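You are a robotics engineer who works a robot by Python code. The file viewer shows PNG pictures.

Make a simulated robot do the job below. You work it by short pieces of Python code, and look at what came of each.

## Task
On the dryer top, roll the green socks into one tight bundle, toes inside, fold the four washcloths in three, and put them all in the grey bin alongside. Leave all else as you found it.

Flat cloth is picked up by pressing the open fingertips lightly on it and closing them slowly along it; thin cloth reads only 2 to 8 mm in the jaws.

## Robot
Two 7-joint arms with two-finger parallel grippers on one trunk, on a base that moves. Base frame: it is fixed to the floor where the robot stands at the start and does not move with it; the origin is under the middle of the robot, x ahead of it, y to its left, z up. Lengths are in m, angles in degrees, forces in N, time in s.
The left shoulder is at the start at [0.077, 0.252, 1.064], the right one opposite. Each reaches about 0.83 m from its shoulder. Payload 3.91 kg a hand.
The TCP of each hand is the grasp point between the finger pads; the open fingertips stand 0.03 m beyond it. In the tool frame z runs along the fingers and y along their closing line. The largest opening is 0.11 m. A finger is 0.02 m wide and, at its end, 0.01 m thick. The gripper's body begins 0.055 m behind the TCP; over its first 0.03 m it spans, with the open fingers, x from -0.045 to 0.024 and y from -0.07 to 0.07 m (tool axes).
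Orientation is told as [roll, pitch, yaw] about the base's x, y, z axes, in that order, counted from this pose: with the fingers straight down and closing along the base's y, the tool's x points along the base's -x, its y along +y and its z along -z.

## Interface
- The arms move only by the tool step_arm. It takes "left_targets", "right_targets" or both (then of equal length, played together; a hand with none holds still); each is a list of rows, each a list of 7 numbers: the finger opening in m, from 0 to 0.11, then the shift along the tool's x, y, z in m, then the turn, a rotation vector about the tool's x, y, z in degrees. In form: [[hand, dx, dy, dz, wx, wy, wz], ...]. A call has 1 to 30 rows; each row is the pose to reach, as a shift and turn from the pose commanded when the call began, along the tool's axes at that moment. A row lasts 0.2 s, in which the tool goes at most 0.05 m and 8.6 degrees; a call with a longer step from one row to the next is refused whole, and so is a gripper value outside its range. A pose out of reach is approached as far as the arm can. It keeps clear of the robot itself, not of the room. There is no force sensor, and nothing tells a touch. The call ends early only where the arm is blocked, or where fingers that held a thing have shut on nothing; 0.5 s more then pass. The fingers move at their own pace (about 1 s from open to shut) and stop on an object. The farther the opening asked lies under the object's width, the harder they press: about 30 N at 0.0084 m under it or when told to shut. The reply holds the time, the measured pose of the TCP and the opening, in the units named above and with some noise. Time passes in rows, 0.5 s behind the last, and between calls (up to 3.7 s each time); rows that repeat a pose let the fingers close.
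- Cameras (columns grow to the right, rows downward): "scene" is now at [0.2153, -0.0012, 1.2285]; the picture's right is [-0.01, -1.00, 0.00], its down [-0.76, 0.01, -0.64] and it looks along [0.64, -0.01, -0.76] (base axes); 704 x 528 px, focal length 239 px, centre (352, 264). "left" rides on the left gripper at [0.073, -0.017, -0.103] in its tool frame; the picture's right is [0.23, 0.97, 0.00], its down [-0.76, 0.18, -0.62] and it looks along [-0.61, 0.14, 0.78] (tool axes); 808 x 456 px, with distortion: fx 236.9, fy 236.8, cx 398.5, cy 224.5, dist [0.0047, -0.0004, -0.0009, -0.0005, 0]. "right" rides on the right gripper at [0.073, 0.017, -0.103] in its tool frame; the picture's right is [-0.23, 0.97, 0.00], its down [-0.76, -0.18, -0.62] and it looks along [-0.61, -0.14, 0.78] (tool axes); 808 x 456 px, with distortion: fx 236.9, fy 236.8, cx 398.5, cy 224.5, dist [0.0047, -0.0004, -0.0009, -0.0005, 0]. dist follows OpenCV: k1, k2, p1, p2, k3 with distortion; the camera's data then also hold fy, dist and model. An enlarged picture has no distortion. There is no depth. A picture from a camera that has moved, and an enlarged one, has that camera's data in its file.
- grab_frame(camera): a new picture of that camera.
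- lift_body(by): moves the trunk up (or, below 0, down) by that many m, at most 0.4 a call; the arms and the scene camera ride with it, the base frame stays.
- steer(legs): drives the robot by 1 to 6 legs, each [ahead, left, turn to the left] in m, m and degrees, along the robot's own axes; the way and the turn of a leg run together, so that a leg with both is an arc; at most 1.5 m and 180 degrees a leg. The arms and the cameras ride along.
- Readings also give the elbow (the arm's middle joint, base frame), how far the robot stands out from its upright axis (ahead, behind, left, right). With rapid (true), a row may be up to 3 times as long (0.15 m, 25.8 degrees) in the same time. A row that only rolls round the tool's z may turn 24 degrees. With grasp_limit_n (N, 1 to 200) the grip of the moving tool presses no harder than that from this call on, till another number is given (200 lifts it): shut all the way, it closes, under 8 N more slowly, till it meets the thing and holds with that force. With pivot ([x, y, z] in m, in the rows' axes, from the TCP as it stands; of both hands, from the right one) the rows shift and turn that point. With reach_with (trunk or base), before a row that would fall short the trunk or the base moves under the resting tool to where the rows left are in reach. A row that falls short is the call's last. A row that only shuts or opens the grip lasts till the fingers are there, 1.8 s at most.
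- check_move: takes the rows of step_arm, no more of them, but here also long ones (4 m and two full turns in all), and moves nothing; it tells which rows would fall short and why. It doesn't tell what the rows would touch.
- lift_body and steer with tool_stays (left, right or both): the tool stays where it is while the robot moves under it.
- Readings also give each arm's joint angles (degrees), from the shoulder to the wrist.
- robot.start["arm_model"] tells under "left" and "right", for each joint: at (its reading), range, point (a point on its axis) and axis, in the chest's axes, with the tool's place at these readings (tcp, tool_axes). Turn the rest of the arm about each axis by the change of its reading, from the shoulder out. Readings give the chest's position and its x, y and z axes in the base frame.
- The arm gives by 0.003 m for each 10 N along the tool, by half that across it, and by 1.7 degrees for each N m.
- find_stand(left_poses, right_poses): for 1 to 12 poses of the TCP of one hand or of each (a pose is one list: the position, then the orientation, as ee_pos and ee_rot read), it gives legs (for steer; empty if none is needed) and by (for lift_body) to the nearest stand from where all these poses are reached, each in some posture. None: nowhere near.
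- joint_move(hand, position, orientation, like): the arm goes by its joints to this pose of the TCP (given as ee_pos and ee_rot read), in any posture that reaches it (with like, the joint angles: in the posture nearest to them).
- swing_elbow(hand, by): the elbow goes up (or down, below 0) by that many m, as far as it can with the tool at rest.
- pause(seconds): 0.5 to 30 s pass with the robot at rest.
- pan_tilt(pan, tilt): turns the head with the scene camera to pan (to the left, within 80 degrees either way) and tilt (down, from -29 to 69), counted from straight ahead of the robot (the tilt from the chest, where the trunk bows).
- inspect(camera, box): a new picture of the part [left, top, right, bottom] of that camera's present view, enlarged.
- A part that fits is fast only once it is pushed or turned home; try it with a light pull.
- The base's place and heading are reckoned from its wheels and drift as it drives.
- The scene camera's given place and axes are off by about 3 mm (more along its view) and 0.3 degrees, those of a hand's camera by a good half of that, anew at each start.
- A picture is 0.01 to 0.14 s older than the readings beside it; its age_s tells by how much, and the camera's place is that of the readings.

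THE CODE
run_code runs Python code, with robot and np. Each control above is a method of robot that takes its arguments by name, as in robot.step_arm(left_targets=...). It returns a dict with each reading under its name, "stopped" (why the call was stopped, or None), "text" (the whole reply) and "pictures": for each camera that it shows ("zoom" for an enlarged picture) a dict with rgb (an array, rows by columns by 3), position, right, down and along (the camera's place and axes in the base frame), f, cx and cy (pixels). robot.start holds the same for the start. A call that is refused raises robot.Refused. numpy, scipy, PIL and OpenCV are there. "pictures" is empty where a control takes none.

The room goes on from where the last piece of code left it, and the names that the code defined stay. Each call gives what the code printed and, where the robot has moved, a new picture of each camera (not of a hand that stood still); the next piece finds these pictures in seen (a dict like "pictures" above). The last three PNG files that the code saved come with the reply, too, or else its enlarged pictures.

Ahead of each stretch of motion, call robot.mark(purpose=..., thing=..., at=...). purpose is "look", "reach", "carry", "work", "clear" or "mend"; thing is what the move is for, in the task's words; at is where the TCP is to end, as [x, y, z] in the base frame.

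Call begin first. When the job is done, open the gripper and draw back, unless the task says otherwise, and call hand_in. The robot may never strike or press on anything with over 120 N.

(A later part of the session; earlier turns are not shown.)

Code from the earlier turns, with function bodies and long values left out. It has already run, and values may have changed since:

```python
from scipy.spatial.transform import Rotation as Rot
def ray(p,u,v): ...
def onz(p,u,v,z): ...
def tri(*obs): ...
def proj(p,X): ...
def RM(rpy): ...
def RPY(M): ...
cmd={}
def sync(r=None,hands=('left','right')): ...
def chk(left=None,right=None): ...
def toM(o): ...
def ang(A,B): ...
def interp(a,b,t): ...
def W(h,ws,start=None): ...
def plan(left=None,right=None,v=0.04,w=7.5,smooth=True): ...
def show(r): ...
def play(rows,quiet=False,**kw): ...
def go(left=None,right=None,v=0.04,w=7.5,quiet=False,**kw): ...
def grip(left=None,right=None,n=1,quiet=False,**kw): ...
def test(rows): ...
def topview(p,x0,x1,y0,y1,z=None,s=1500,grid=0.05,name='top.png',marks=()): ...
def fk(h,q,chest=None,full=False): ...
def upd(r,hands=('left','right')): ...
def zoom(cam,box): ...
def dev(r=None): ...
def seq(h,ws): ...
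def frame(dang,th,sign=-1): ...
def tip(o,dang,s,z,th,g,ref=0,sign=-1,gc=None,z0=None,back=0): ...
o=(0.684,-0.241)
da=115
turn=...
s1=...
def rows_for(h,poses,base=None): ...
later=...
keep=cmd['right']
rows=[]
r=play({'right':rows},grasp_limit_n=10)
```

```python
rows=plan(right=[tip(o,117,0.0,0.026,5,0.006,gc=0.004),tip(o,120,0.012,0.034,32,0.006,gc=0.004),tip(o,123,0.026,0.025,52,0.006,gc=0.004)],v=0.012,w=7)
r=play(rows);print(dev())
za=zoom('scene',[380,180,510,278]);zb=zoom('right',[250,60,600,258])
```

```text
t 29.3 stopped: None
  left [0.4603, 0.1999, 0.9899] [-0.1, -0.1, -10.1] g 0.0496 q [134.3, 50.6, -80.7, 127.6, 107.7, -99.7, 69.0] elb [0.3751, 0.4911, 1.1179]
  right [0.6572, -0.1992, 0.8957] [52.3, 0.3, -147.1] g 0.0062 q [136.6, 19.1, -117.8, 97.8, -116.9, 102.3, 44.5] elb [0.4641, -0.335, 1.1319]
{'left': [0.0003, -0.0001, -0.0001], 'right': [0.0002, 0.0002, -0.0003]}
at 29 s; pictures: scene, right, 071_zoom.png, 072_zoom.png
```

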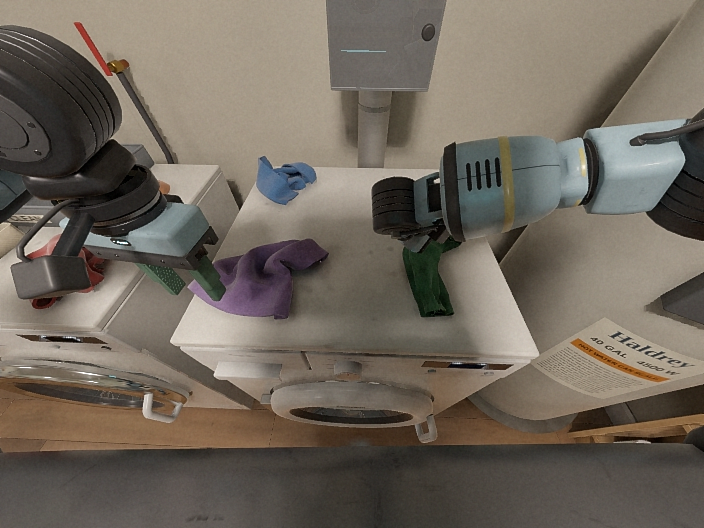

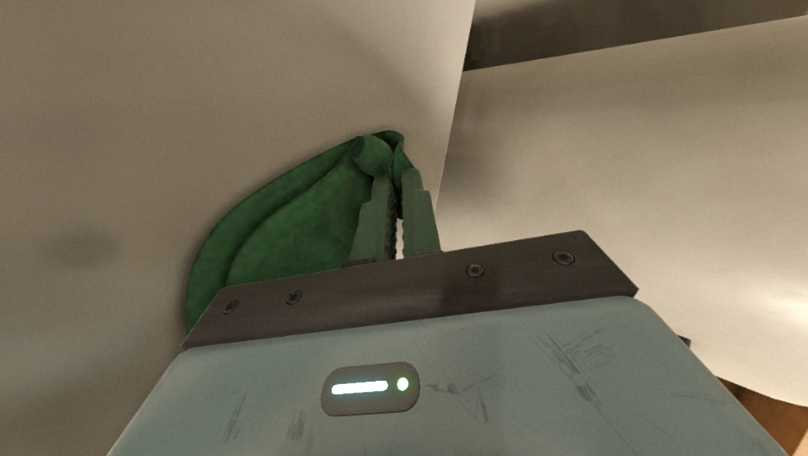

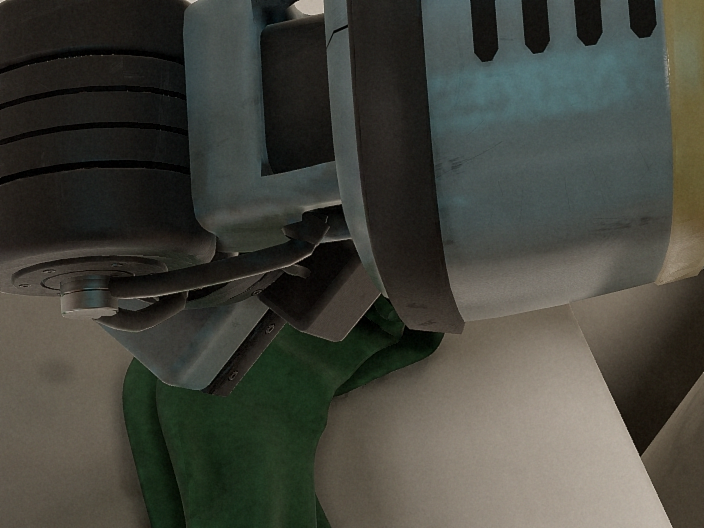

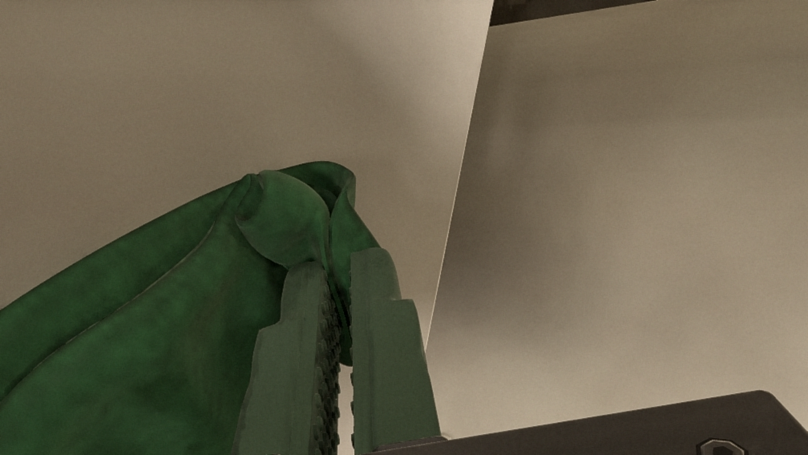

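```python
a=tip(o,123,0.035,0.021,52,0.006,gc=0.004)
r=go(right=[a],v=0.008,quiet=True)
d,f,n,M=frame(123,52)
b=(a[0]-0.005*n,a[1],0.016)
r=play({'right':[b]},quiet=True)
rows=plan(right=[(b[0]-0.03*f+0.002*n,b[1],0.016),tip(o,123,0.06,0.065,35,0.03),tip(o,123,0.03,0.06,-10,0.055)],v=[0.012,0.025,0.025],w=8)
r=play(rows)
za=zoom('scene',[380,190,500,280]);zb=zoom('right',[250,60,600,258])
```

```text
t 33.5 stopped: None
  left [0.4603, 0.2, 0.9899] [-0.1, -0.1, -10.0] g 0.0496 q [134.4, 50.6, -80.7, 127.6, 107.7, -99.7, 69.0] elb [0.3751, 0.4911, 1.1179]
  right [0.6715, -0.2203, 0.9427] [-10.3, 0.3, -146.8] g 0.0556 q [131.3, 35.4, -93.9, 74.7, -73.0, 91.9, 6.5] elb [0.433, -0.4201, 1.1079]
at 33 s; pictures: scene, right, 077_zoom.png, 078_zoom.png
```

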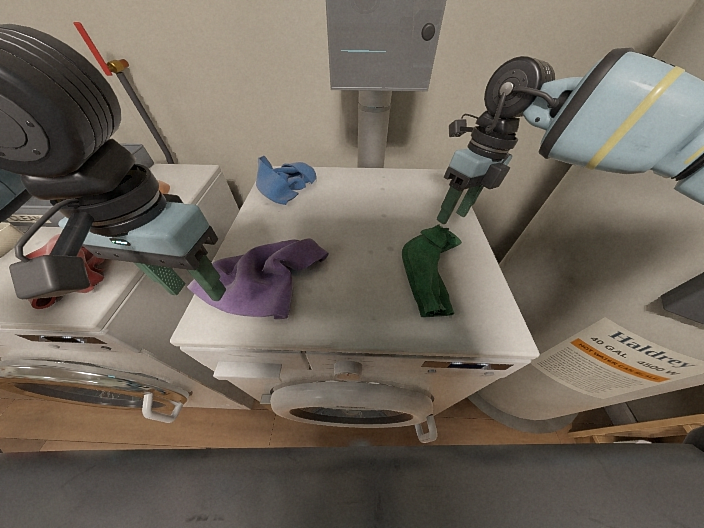

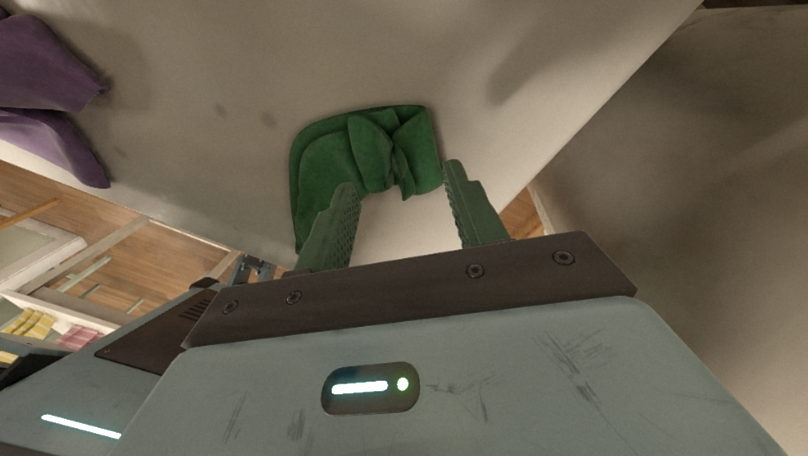

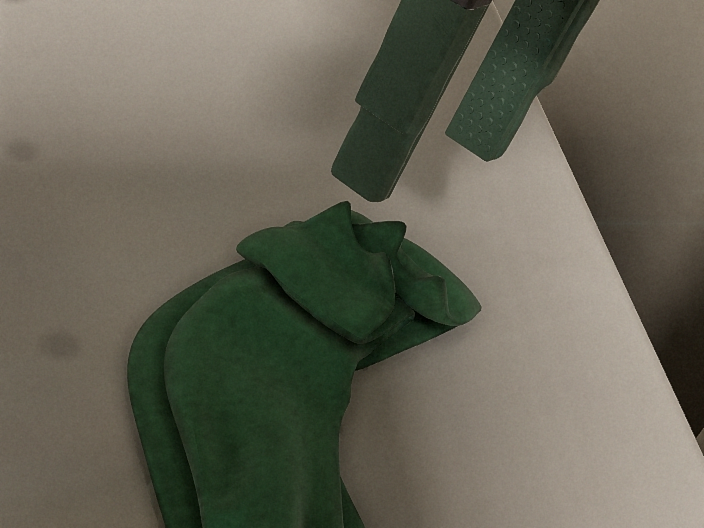

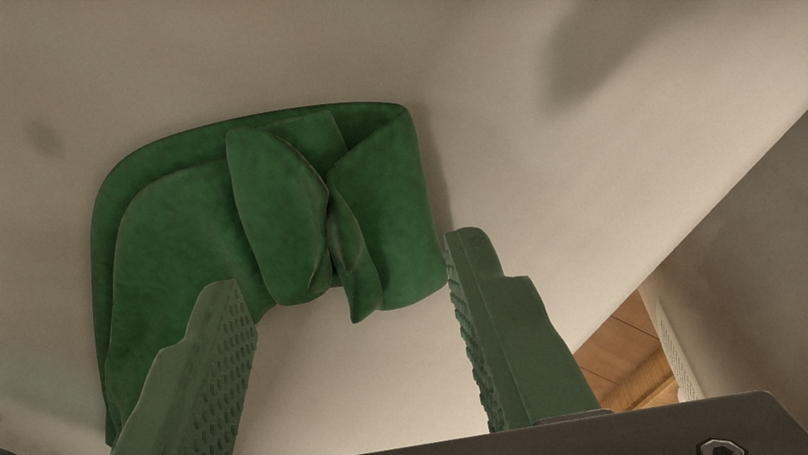

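```python
print('rear near corner',tri((za,481,310),(zb,444,285)))
print('rear far',tri((za,355,212),(zb,408,106)))
print('front far',tri((za,237,247),(zb,227,132)))
print('front near',tri((za,365,344),(zb,283,305)))
print('tip',tri((za,348,202),(zb,328,190)), tri((za,405,222),(zb,335,180)))
topview(zb,0.59,0.73,-0.29,-0.1,z=0.865,s=4000,grid=0.02,name='socks2.png');
topview(za,0.59,0.73,-0.29,-0.1,z=0.865,s=4000,grid=0.02,name='socks.png');
```

```text
rear near corner (array([ 0.6538, -0.2494,  0.8593]), [0.002926923212180788, 0.0029269232121806633])
rear far (array([ 0.705 , -0.2129,  0.8625]), [0.001548763626838361, 0.0015487636268383851])
front far (array([ 0.6783, -0.1615,  0.8678]), [0.0033191945998470983, 0.003319194599847139])
front near (array([ 0.6257, -0.196 ,  0.8704]), [0.0033698963355362033, 0.0033698963355362683])
tip (array([ 0.6823, -0.199 ,  0.8869]), [0.0028367426182051817, 0.002836742618205201]) (array([ 0.6792, -0.2094,  0.882 ]), [0.00790134265002389, 0.007901342650023879])
at 33 s; pictures: socks2.png, socks.png
```

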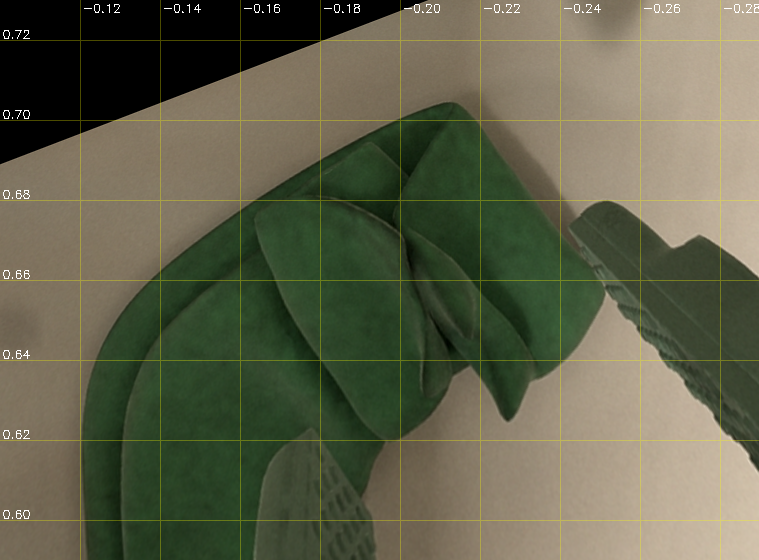

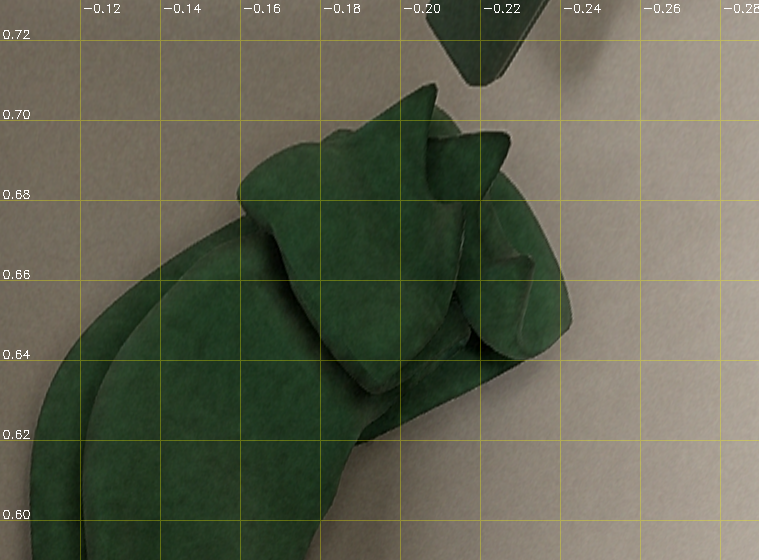

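```python
def gather(o,da,sF,g0,g1,th0,th1,n=8,gc=None,dz=0.0,sF1=None):
    rows=[]
    for t in np.linspace(0,1,n+1):
        g=g0+(g1-g0)*t;th=th0+(th1-th0)*t
        rows.append(tip(o,da,sF+((sF1-sF)*t if sF1 is not None else 0),(g+0.009)*np.sin(np.radians(-th))+0.0005+dz,th,g,1))
    if gc is not None: rows.append((rows[-1][0],rows[-1][1],gc))
    return rows
def chain(h,*parts):
    """parts: lists of explicit rows, or (waypoints, v, w) tuples"""
    keep=cmd[h];out=[]
    for p in parts:
        rr=plan(**{h:p[0]},v=p[1],w=p[2])[h] if isinstance(p,tuple) else p
        out+=rr;cmd[h]=out[-1]
    cmd[h]=keep;return {h:out}
o=(0.679,-0.232);da=127
G=gather(o,da,0.039,0.05,0.012,-24,-38,gc=0.006)
above=(G[0][0]+[0,0,0.022],G[0][1],G[0][2])
rows=chain('right',([above,G[0]],[0.025,0.012],7),G[1:])
r=test(rows)
if 'every row' in r['text']:
    robot.mark(purpose='work',thing='roll the green socks',at=[float(x) for x in G[-1][0]])
    r=play(rows);print(dev())
    za=zoom('scene',[380,190,500,280]);zb=zoom('right',[250,60,600,258])
```

```text
13 rows: every row is in reach
t 37.5 stopped: None
  left [0.4601, 0.2001, 0.99] [-0.1, -0.1, -10.0] g 0.0496 q [134.4, 50.6, -80.7, 127.6, 107.7, -99.7, 69.0] elb [0.3751, 0.4911, 1.1179]
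  right [0.6696, -0.2191, 0.8857] [-38.0, 0.0, -142.9] g 0.007 q [118.0, 32.1, -86.9, 54.7, -56.4, 97.8, -12.3] elb [0.4451, -0.4031, 1.044]
{'left': [0.0001, 0.0001, 0.0], 'right': [0.0001, 0.0003, -0.0002]}
at 38 s; pictures: scene, right, 082_zoom.png, 083_zoom.png
```

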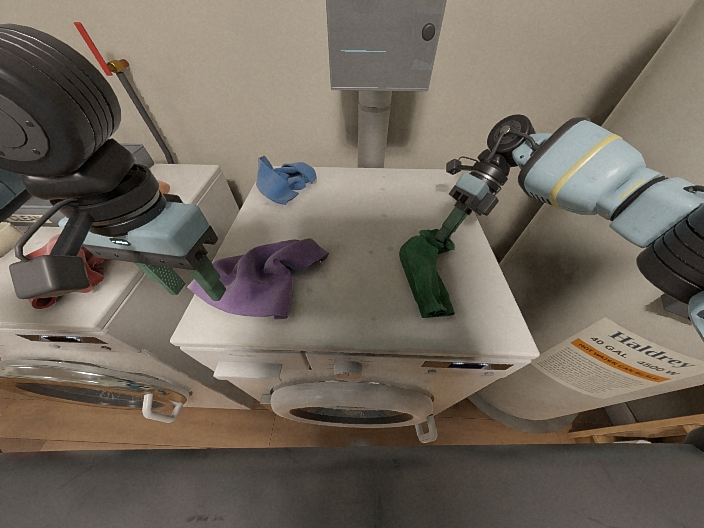

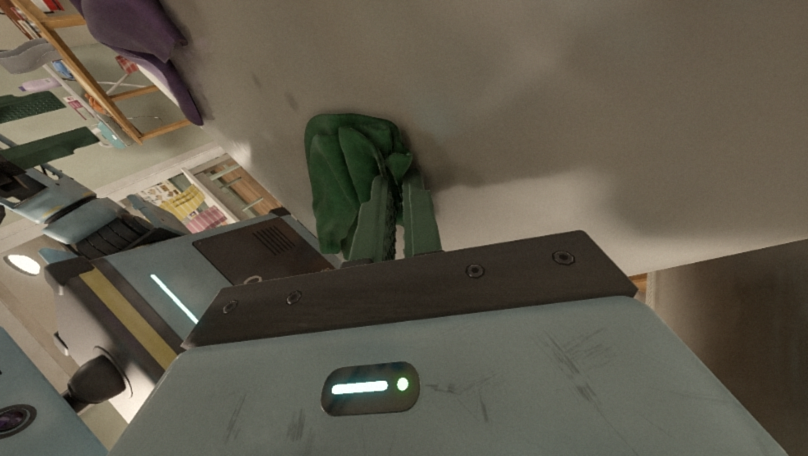

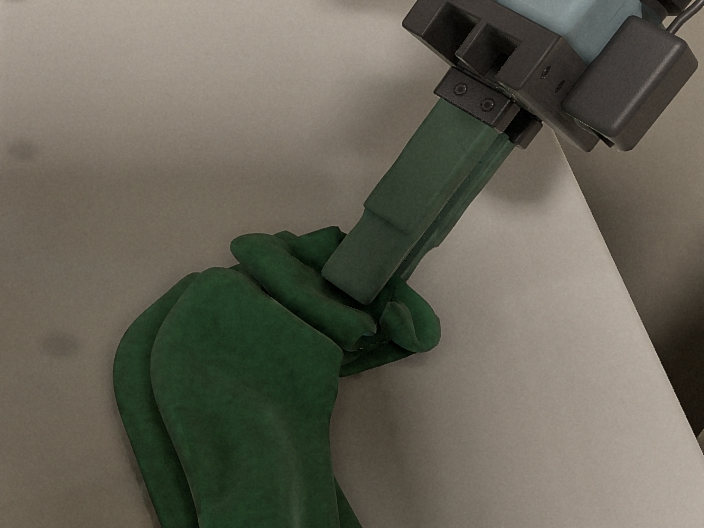

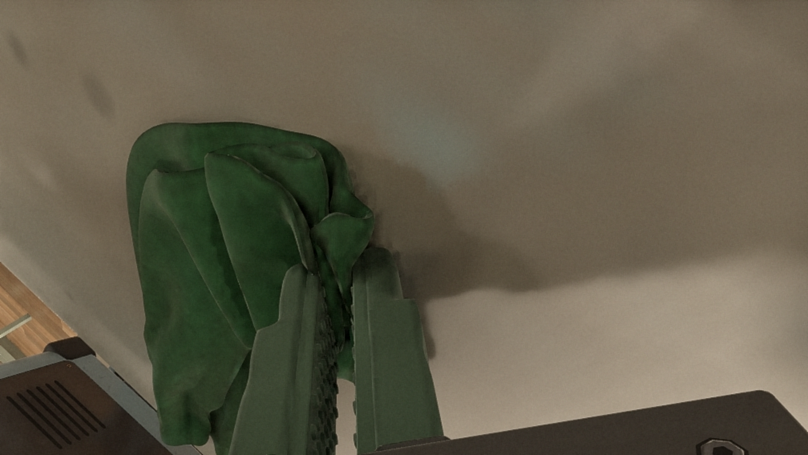

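```python
gc=0.006;g=0.007
o2=np.array(o)+0.035*frame(da,0)[0][:2]
rows=plan(right=[tip(o2,129,-0.008,0.028,-15,g,gc=gc),tip(o2,133,-0.003,0.043,20,g,gc=gc),tip(o2,137,0.014,0.033,54,g,gc=gc)],v=0.012,w=7.5)
r=test(rows)
if 'every row' in r['text']:
    r=play(rows);print(dev())
    zb=zoom('right',[250,60,600,258]);zc=zoom('left',[0,170,200,320])
```

```text
13 rows: every row is in reach
!! ['right'] clock: 38.4
left_ee_pos: [0.4602, 0.2001, 0.9898]
left_ee_rot: [-0.2, -0.1, -10.1]
left_grip_width: 0.0496
left_joint angles: [134.3, 50.6, -80.7, 127.6, 107.7, -99.7, 69.0]
left_elbow: [0.3751, 0.4911, 1.1179]
right_ee_pos: [0.6688, -0.2173, 0.9019]
right_ee_rot: [-22.0, 0.2, -141.6]
right_grip_width: 0.006
right_joint angles: [124.9, 34.6, -92.5, 67.6, -65.6, 91.8, -5.1]
right_elbow: [0.4391, -0.416, 1.077]
right joints allow a turn about the tool's z of: [190.0, -170.0]
trunk travel left (down, up): [-0.327, 0.187]
robot x, y, heading: [0.0742, -0.0009, -0.1]
stands out: [0.72, 0.31, 0.56, 0.48]
chest position: [0.1307, 0.0002, 1.0749]
chest axes: [[0.8469, 0.0005, -0.5318], [-0.0007, 1.0, -0.0001], [0.5318, 0.0004, 0.8469]]
head pan, tilt: [-0.9, 49.9]
stopped in row 3 (right hand): the held thing left the tool; the commanded pose is now the measured one
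Traceback (most recent call last):
  File "code28", line 7, in <module>
    r=play(rows);print(dev())
  File "code4", line 47, in play
    print('!!',bad,r['text']);sync(r,rows.keys());raise RuntimeError('stopped')
                                                  ^^^^^^^^^^^^^^^^^^^^^^^^^^^^^
RuntimeError: stopped
at 38 s; pictures: scene, right
```

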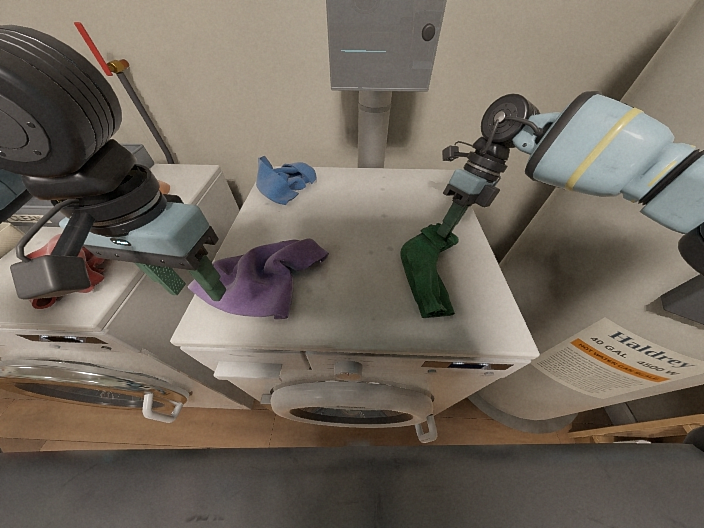

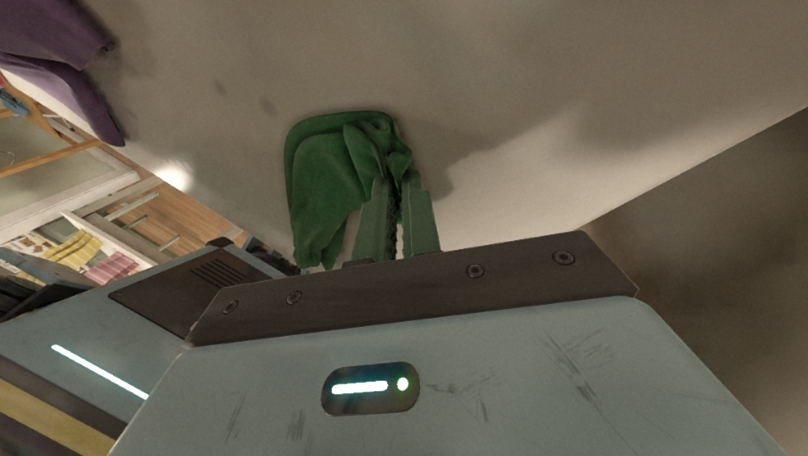

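```python
za=zoom('scene',[380,190,500,280]);zb=zoom('right',[280,90,520,226])
```

```text
at 38 s; pictures: 088_zoom.png, 089_zoom.png
```

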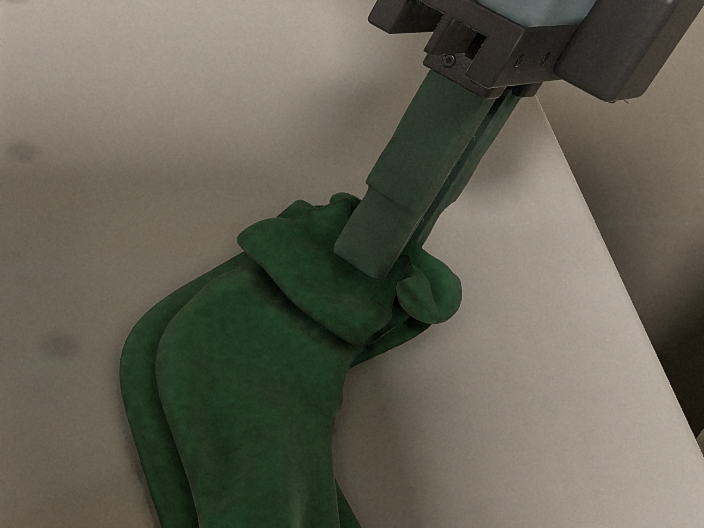

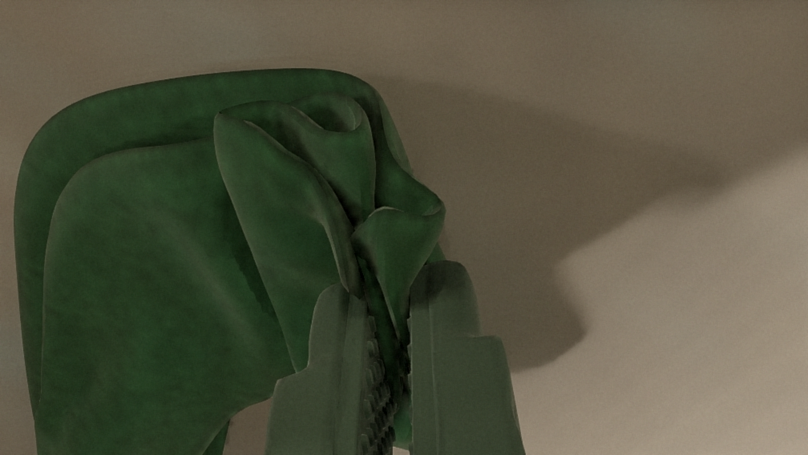

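```python
r=grip(right=0.0,quiet=True);print(r['right_grip_width'])
gc=0.0;g=0.005
rows=plan(right=[tip(o2,133,-0.003,0.040,20,g,gc=gc),tip(o2,137,0.016,0.033,54,g,gc=gc)],v=0.012,w=7.5)
r=play(rows);print(dev())
zb=zoom('right',[250,60,600,258]);zc=zoom('left',[0,170,200,320])
```

```text
0.0062
t 41.7 stopped: None
  left [0.4603, 0.2003, 0.9898] [-0.2, -0.1, -10.1] g 0.0496 q [134.4, 50.6, -80.7, 127.5, 107.8, -99.7, 69.0] elb [0.3751, 0.4911, 1.1179]
  right [0.6288, -0.1761, 0.9032] [54.1, 0.2, -132.9] g 0.0062 q [139.0, 21.1, -117.9, 111.0, -123.3, 100.9, 43.0] elb [0.458, -0.3471, 1.1431]
{'left': [0.0003, 0.0003, -0.0002], 'right': [0.0003, 0.0005, 0.0001]}
at 42 s; pictures: scene, right, 092_zoom.png, 093_zoom.png
```

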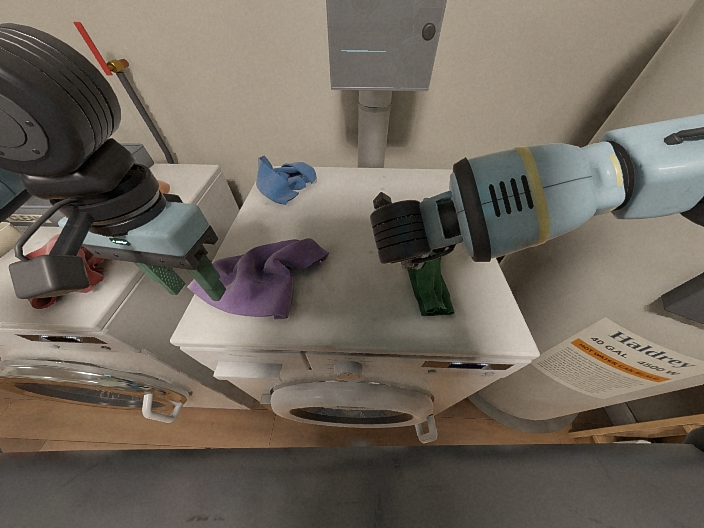

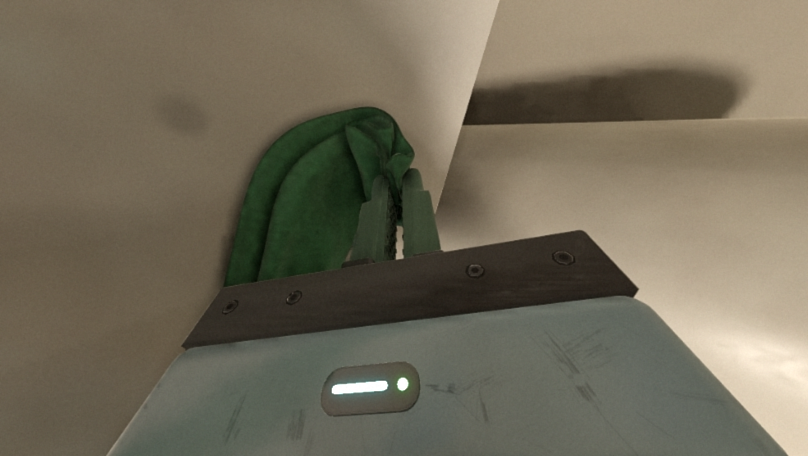

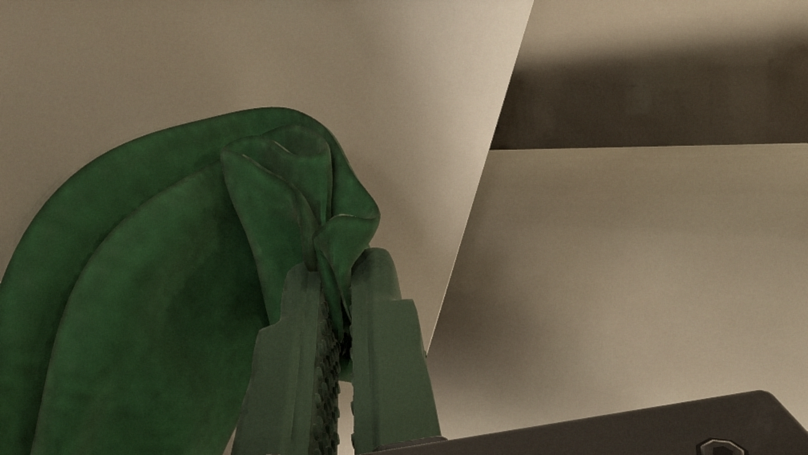

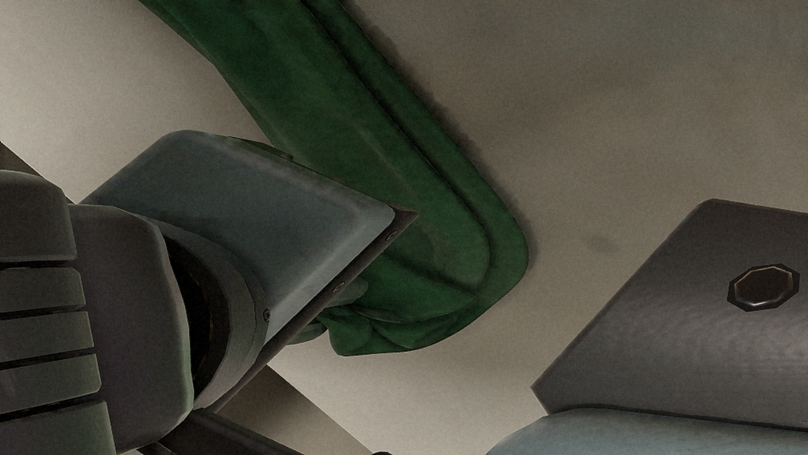

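```python
def release_and_back(o,da,th,s,z,g,gc,gopen,da2,s2,z2=0.065,g2=0.06,th2=-12):
    a=tip(o,da,s,z,th,g,gc=gc)
    d,f,n,M=frame(da,th)
    b=(a[0]-(gopen-g)/2*n,a[1],gopen)
    rows=chain('right',([a],0.008,7),[b],([(b[0]-0.032*f+0.002*n,b[1],gopen),tip(o,da,s+0.025,z+0.05,33,(gopen+g2)/2),tip(o,da2,s2,z2,th2,g2)],[0.012,0.025,0.025],8))
    return rows
rows=release_and_back(o2,137,54,0.022,0.025,0.006,0.0,0.016,145,0.02)
r=play(rows)
za=zoom('scene',[380,200,490,283]);zb=zoom('right',[250,60,600,258])
```

```text
t 45.4 stopped: None
  left [0.4601, 0.2, 0.9899] [-0.1, -0.1, -10.1] g 0.0496 q [134.3, 50.6, -80.7, 127.6, 107.7, -99.7, 69.0] elb [0.3751, 0.4911, 1.1179]
  right [0.6461, -0.1964, 0.9468] [-12.1, 0.2, -125.1] g 0.06 q [132.0, 33.7, -94.1, 77.8, -70.3, 95.1, -10.0] elb [0.4368, -0.4121, 1.1121]
at 45 s; pictures: scene, right, 096_zoom.png, 097_zoom.png
```

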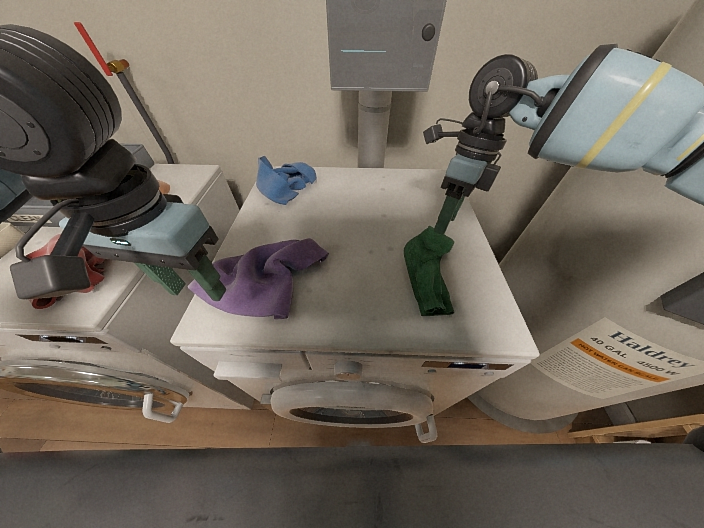

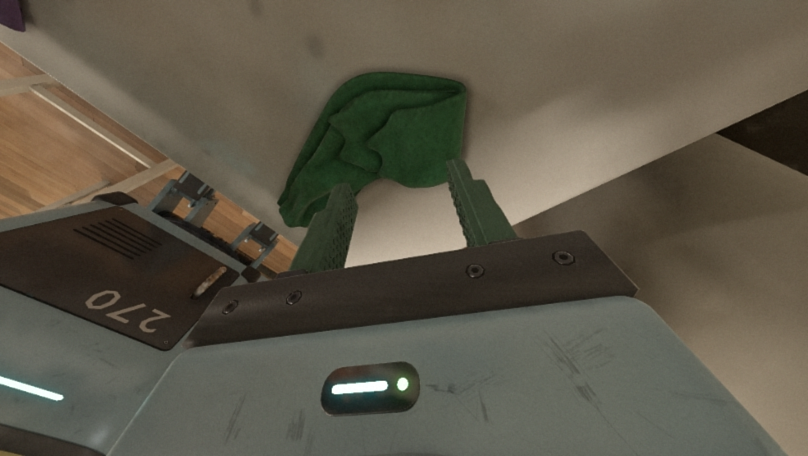

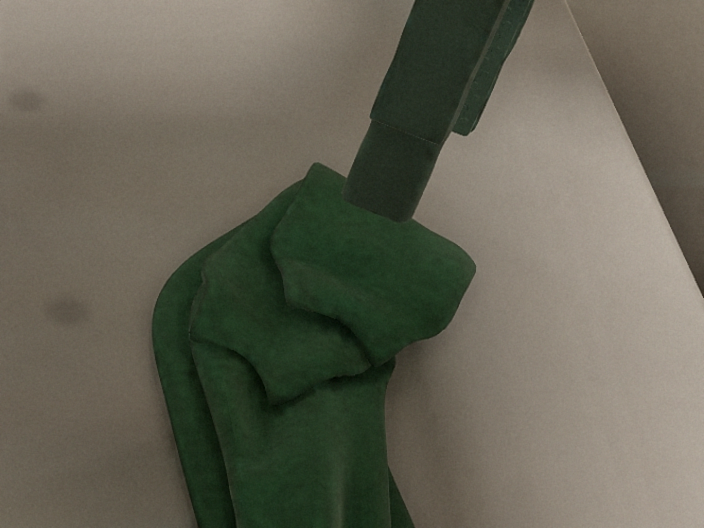

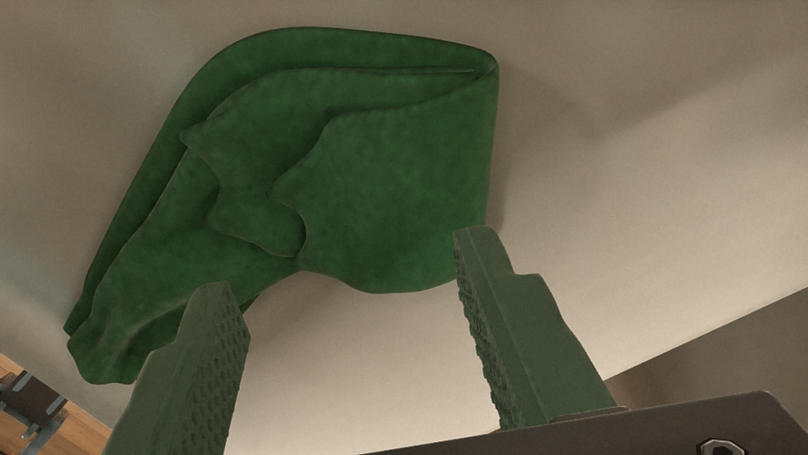

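```python
zb2=zb
for nm,pa,pb in(('R far',(316,163),(498,64)),('R near',(475,265),(470,275)),('low tip far',(287,303),(273,190)),('low tip near',(373,364),(300,262)),('up tip far',(193,338),(181,135)),('up tip near',(270,403),(206,222))):
    print(nm,tri((za,*pa),(zb,*pb)))
topview(zb,0.55,0.73,-0.27,-0.09,z=0.867,s=4000,grid=0.02,name='socks2.png');
topview(za,0.55,0.73,-0.27,-0.09,z=0.867,s=4000,grid=0.02,name='socks.png');
```

```text
R far (array([ 0.6986, -0.1844,  0.8702]), [0.0022075551831819426, 0.002207555183181965])
R near (array([ 0.6505, -0.2293,  0.8673]), [0.003248513571761053, 0.003248513571760883])
low tip far (array([ 0.626 , -0.1594,  0.8738]), [0.003668436969636325, 0.0036684369696363415])
low tip near (array([ 0.6067, -0.1842,  0.866 ]), [0.0031552038171614462, 0.0031552038171615135])
up tip far (array([ 0.615 , -0.1268,  0.8691]), [0.0027865167263444305, 0.002786516726344506])
up tip near (array([ 0.5916, -0.1487,  0.8645]), [0.0035027790504574604, 0.0035027790504574227])
at 45 s; pictures: socks2.png, socks.png
```

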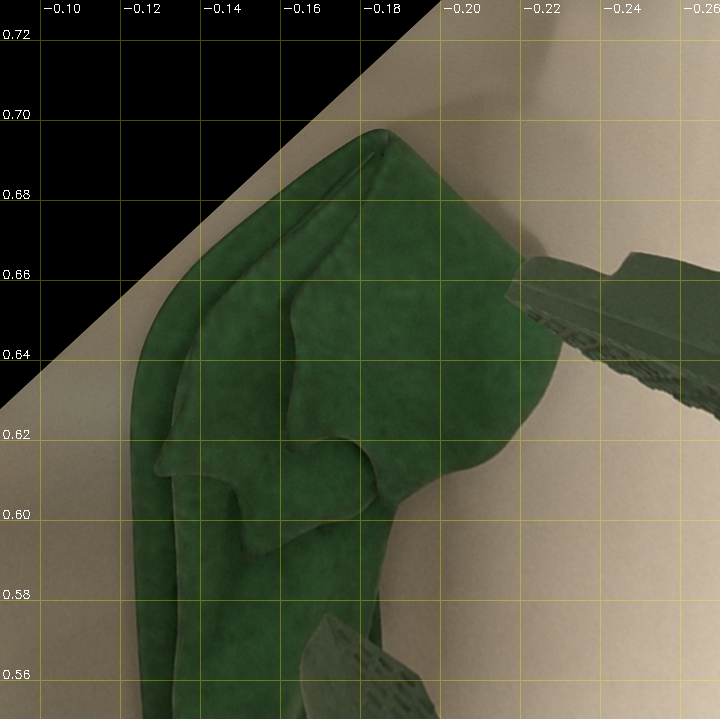

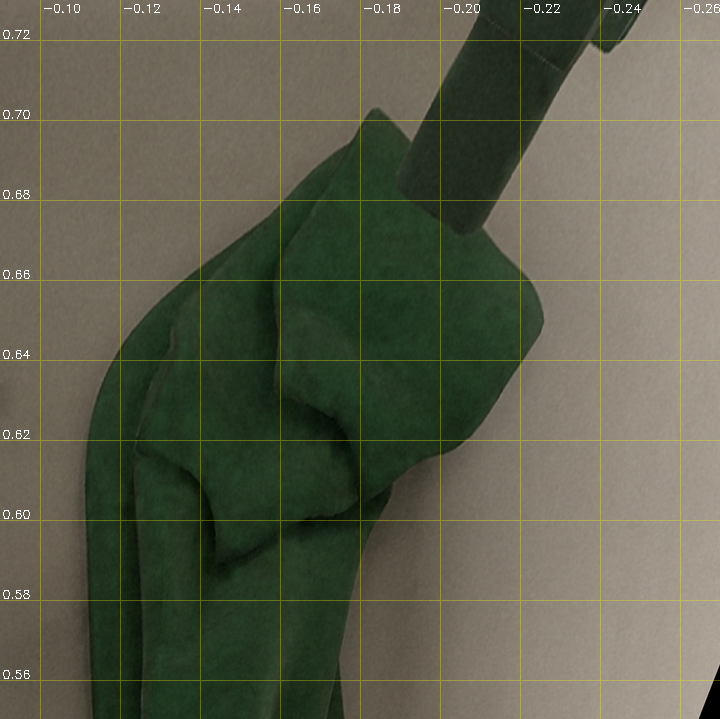

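```python
o3=(0.6235,-0.171);da=143
G=[tip(o3,da,-0.011,0.0108,4,g) for g in(0.03,0.025,0.02,0.015,0.01)]
G.append((G[-1][0],G[-1][1],0.0))
rows=chain('right',([tip(o3,da,-0.011,0.035,3,0.03),G[0]],[0.025,0.01],7),G[1:])
robot.mark(purpose='work',thing='tuck the toes of the green socks in',at=[float(x) for x in G[-1][0]])
r=play(rows);print(dev())
zb0=zoom('right',[280,90,520,226])
r=go(right=[tip(o3,da,-0.02,0.035,0,0.004,gc=0)],v=0.01)
za=zoom('scene',[380,200,490,283]);zb=zoom('right',[250,60,600,258])
```

```text
t 49.9 stopped: None
  left [0.4602, 0.2, 0.9899] [-0.2, -0.1, -10.1] g 0.0496 q [134.1, 50.7, -80.8, 127.6, 107.5, -99.5, 69.0] elb [0.375, 0.4909, 1.119]
  right [0.6311, -0.1762, 0.893] [4.1, 0.2, -127.1] g 0.005 q [131.9, 34.3, -100.9, 94.2, -86.4, 84.5, 6.3] elb [0.4359, -0.4152, 1.1099]
{'left': [0.0002, 0.0, -0.0001], 'right': [0.0005, 0.0002, -0.0002]}
t 51.0 stopped: None
  left [0.4602, 0.1999, 0.9899] [-0.1, -0.1, -10.1] g 0.0496 q [134.1, 50.7, -80.8, 127.6, 107.5, -99.5, 69.0] elb [0.375, 0.4909, 1.119]
  right [0.64, -0.183, 0.9173] [0.1, 0.3, -127.0] g 0.0056 q [132.6, 34.3, -98.4, 89.3, -81.4, 87.5, 1.1] elb [0.435, -0.4151, 1.115]
at 51 s; pictures: scene, right, 100_zoom.png, 102_zoom.png, 103_zoom.png
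```

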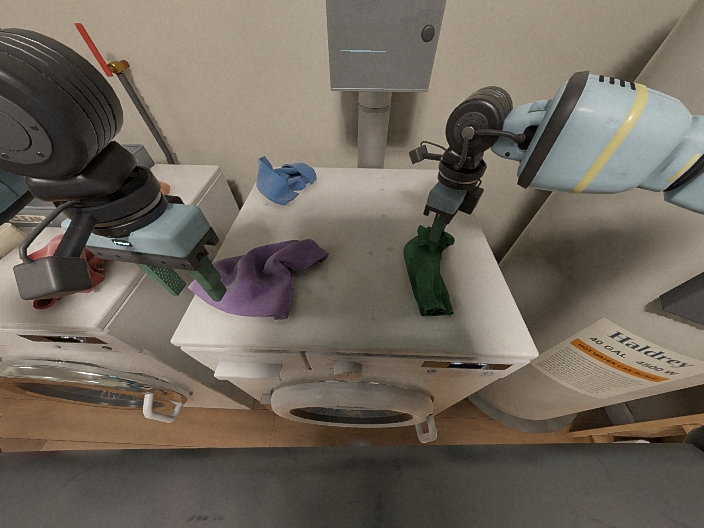

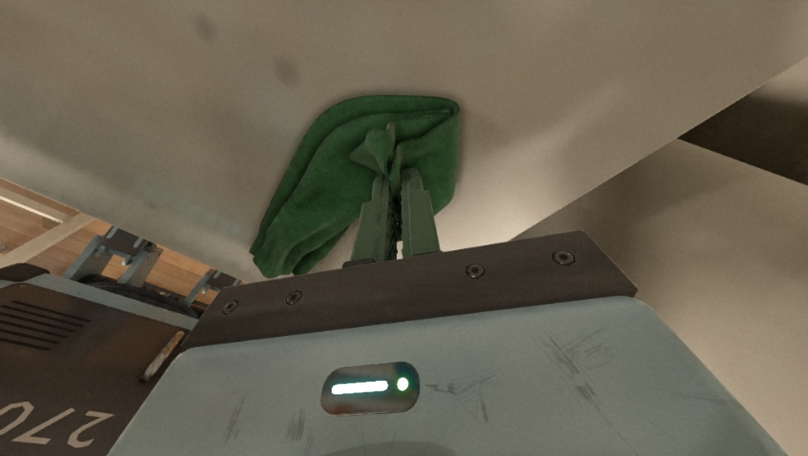

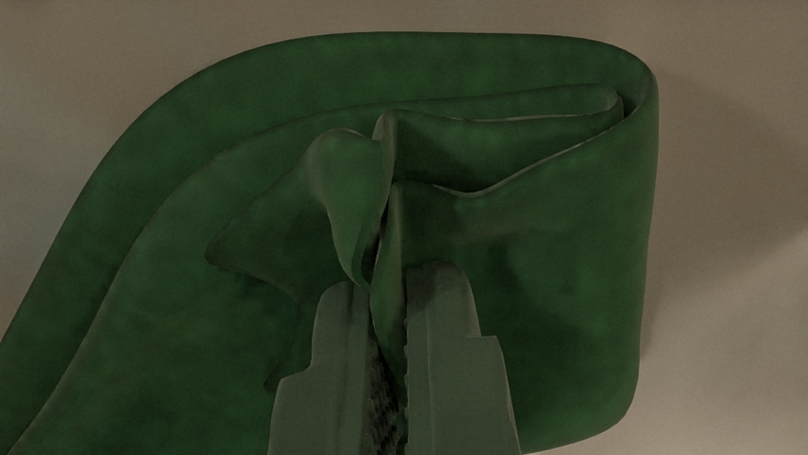

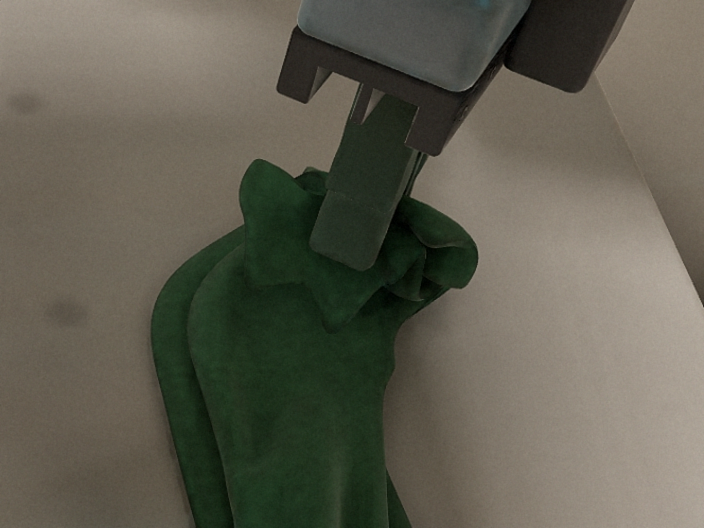

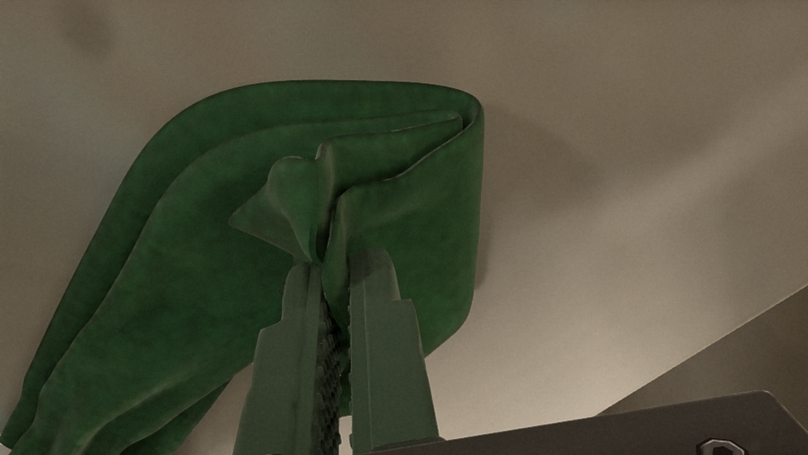

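```python
g=0.005
rows=plan(right=[tip(o3,da,-0.045,0.043,15,g,gc=0),tip(o3,da,-0.066,0.040,36,g,gc=0),tip(o3,da,-0.058,0.027,40,g,gc=0),tip(o3,da,-0.036,0.021,35,g,gc=0)],v=0.011,w=7)
r=play(rows)
zb=zoom('right',[280,90,520,226]);zc=zoom('left',[0,170,200,320])
```

```text
t 53.1 stopped: None
  left [0.4602, 0.2, 0.9899] [-0.1, -0.1, -10.1] g 0.0496 q [134.4, 50.6, -80.7, 127.6, 107.7, -99.7, 69.0] elb [0.375, 0.4908, 1.1181]
  right [0.6386, -0.1828, 0.8987] [35.0, -0.1, -127.0] g 0.0056 q [137.4, 30.1, -110.4, 107.8, -113.3, 88.7, 26.1] elb [0.4419, -0.394, 1.133]
at 53 s; pictures: scene, right, 106_zoom.png, 107_zoom.png
```

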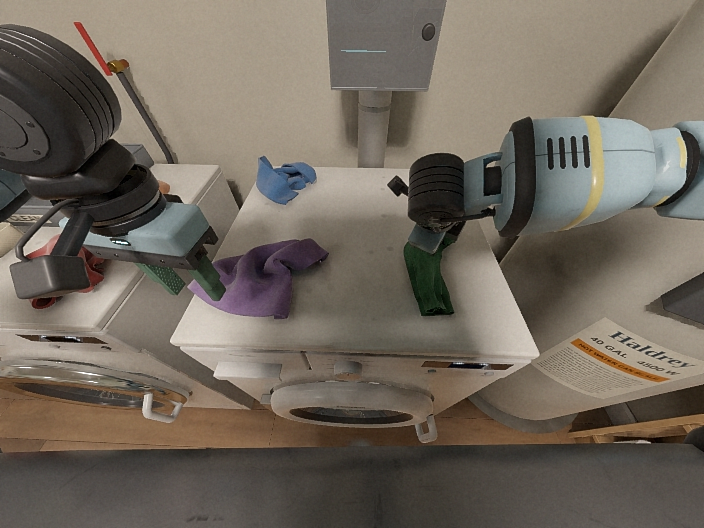

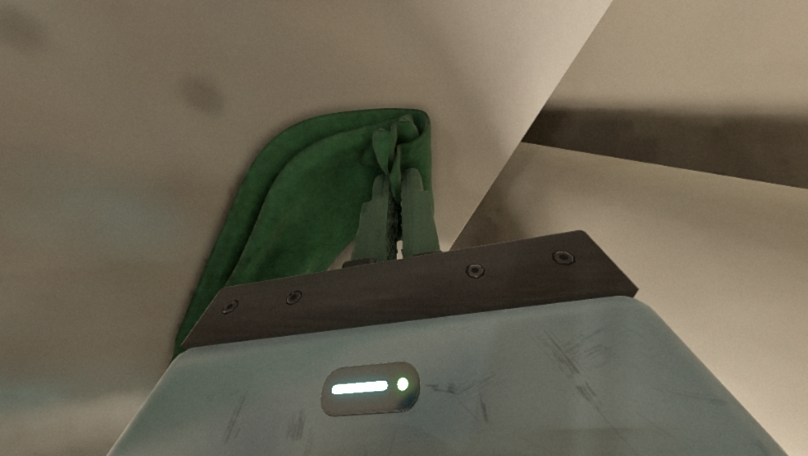

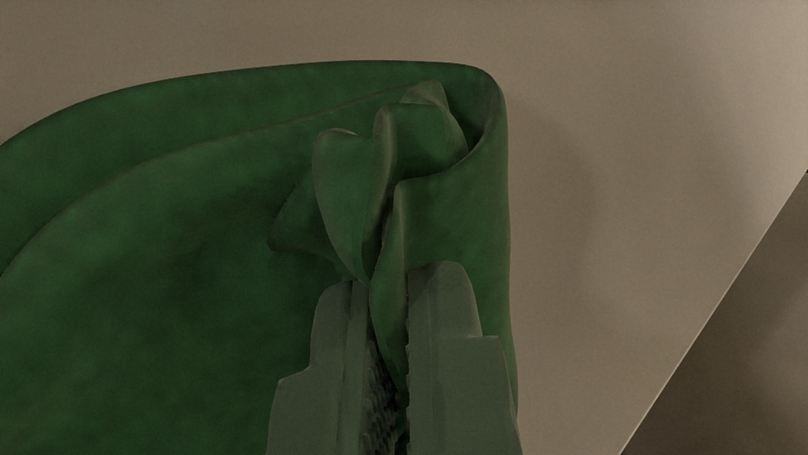

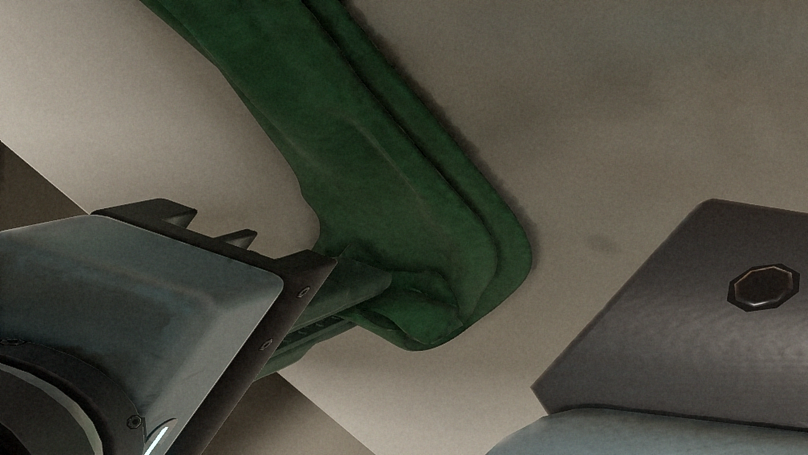

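```python
a=tip(o3,da,-0.028,0.0155,12,g,gc=0)
rows=chain('right',([tip(o3,da,-0.029,0.019,30,g,gc=0),a],0.006,7),[(a[0],a[1],0.014)],([tip(o3,da,-0.028,0.04,8,0.014),tip(o3,145,-0.05,0.06,-12,0.035)],[0.012,0.02],7))
r=play(rows)
za=zoom('scene',[380,200,490,283]);zb=zoom('right',[250,60,600,258])
```

```text
t 55.6 stopped: None
  left [0.4605, 0.1999, 0.9897] [-0.1, -0.1, -10.0] g 0.0496 q [134.1, 50.7, -80.9, 127.6, 107.5, -99.5, 69.0] elb [0.3749, 0.4911, 1.1189]
  right [0.6697, -0.2029, 0.9416] [-12.3, 0.3, -124.8] g 0.0346 q [131.0, 30.9, -94.6, 70.2, -70.9, 95.6, -15.3] elb [0.445, -0.397, 1.1101]
at 56 s; pictures: scene, right, 110_zoom.png, 111_zoom.png
```

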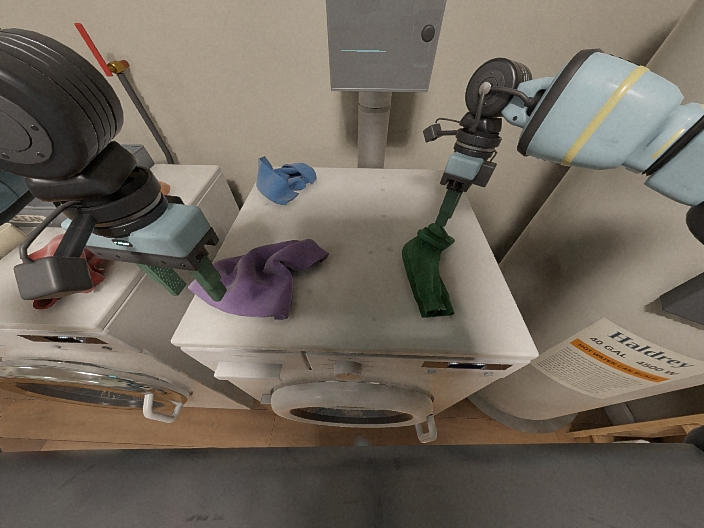

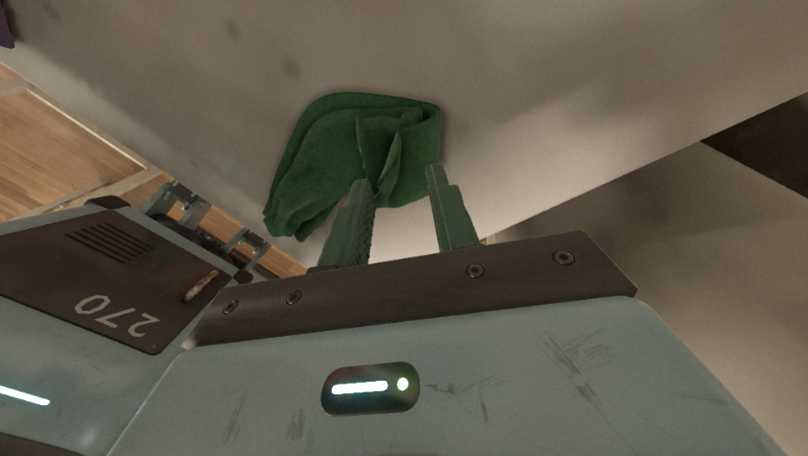

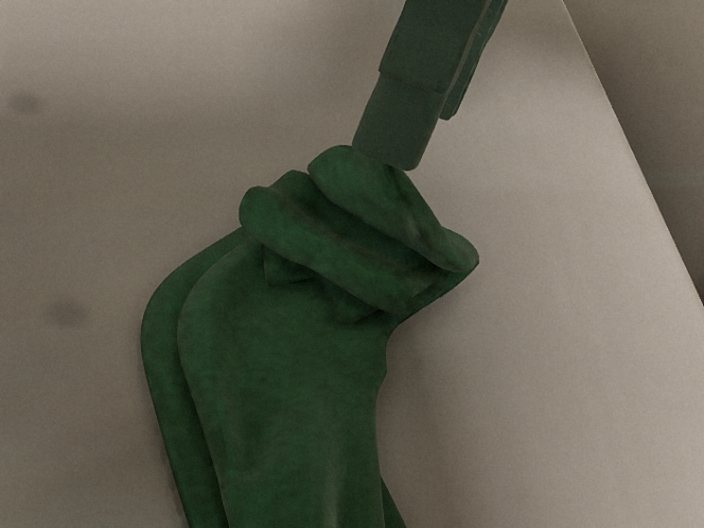

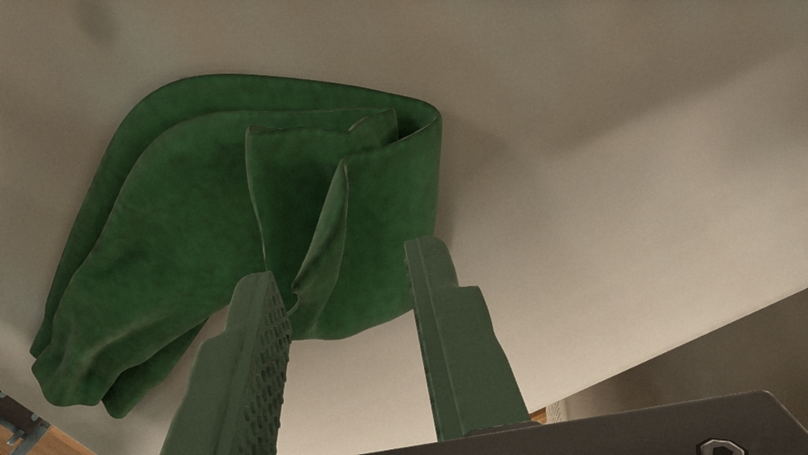

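```python
for nm,pa,pb in(('R near',(479,262),(430,300)),('up F far',(248,190),(248,128)),('low F far',(325,150),(345,160))):
    print(nm,tri((za,*pa),(zb,*pb)))
topview(zb,0.55,0.73,-0.27,-0.09,z=0.872,s=4000,grid=0.02,name='socks2.png');
topview(za,0.55,0.73,-0.27,-0.09,z=0.872,s=4000,grid=0.02,name='socks.png');
zc=zoom('left',[30,200,150,290])
```

```text
R near (array([ 0.6571, -0.234 ,  0.8634]), [0.0027203963816086617, 0.002720396381608697])
up F far (array([ 0.6677, -0.1509,  0.8866]), [0.002192782390017541, 0.0021927823900175143])
low F far (array([ 0.6825, -0.1773,  0.8914]), [0.0005048484047376877, 0.0005048484047377156])
at 56 s; pictures: socks2.png, socks.png
```

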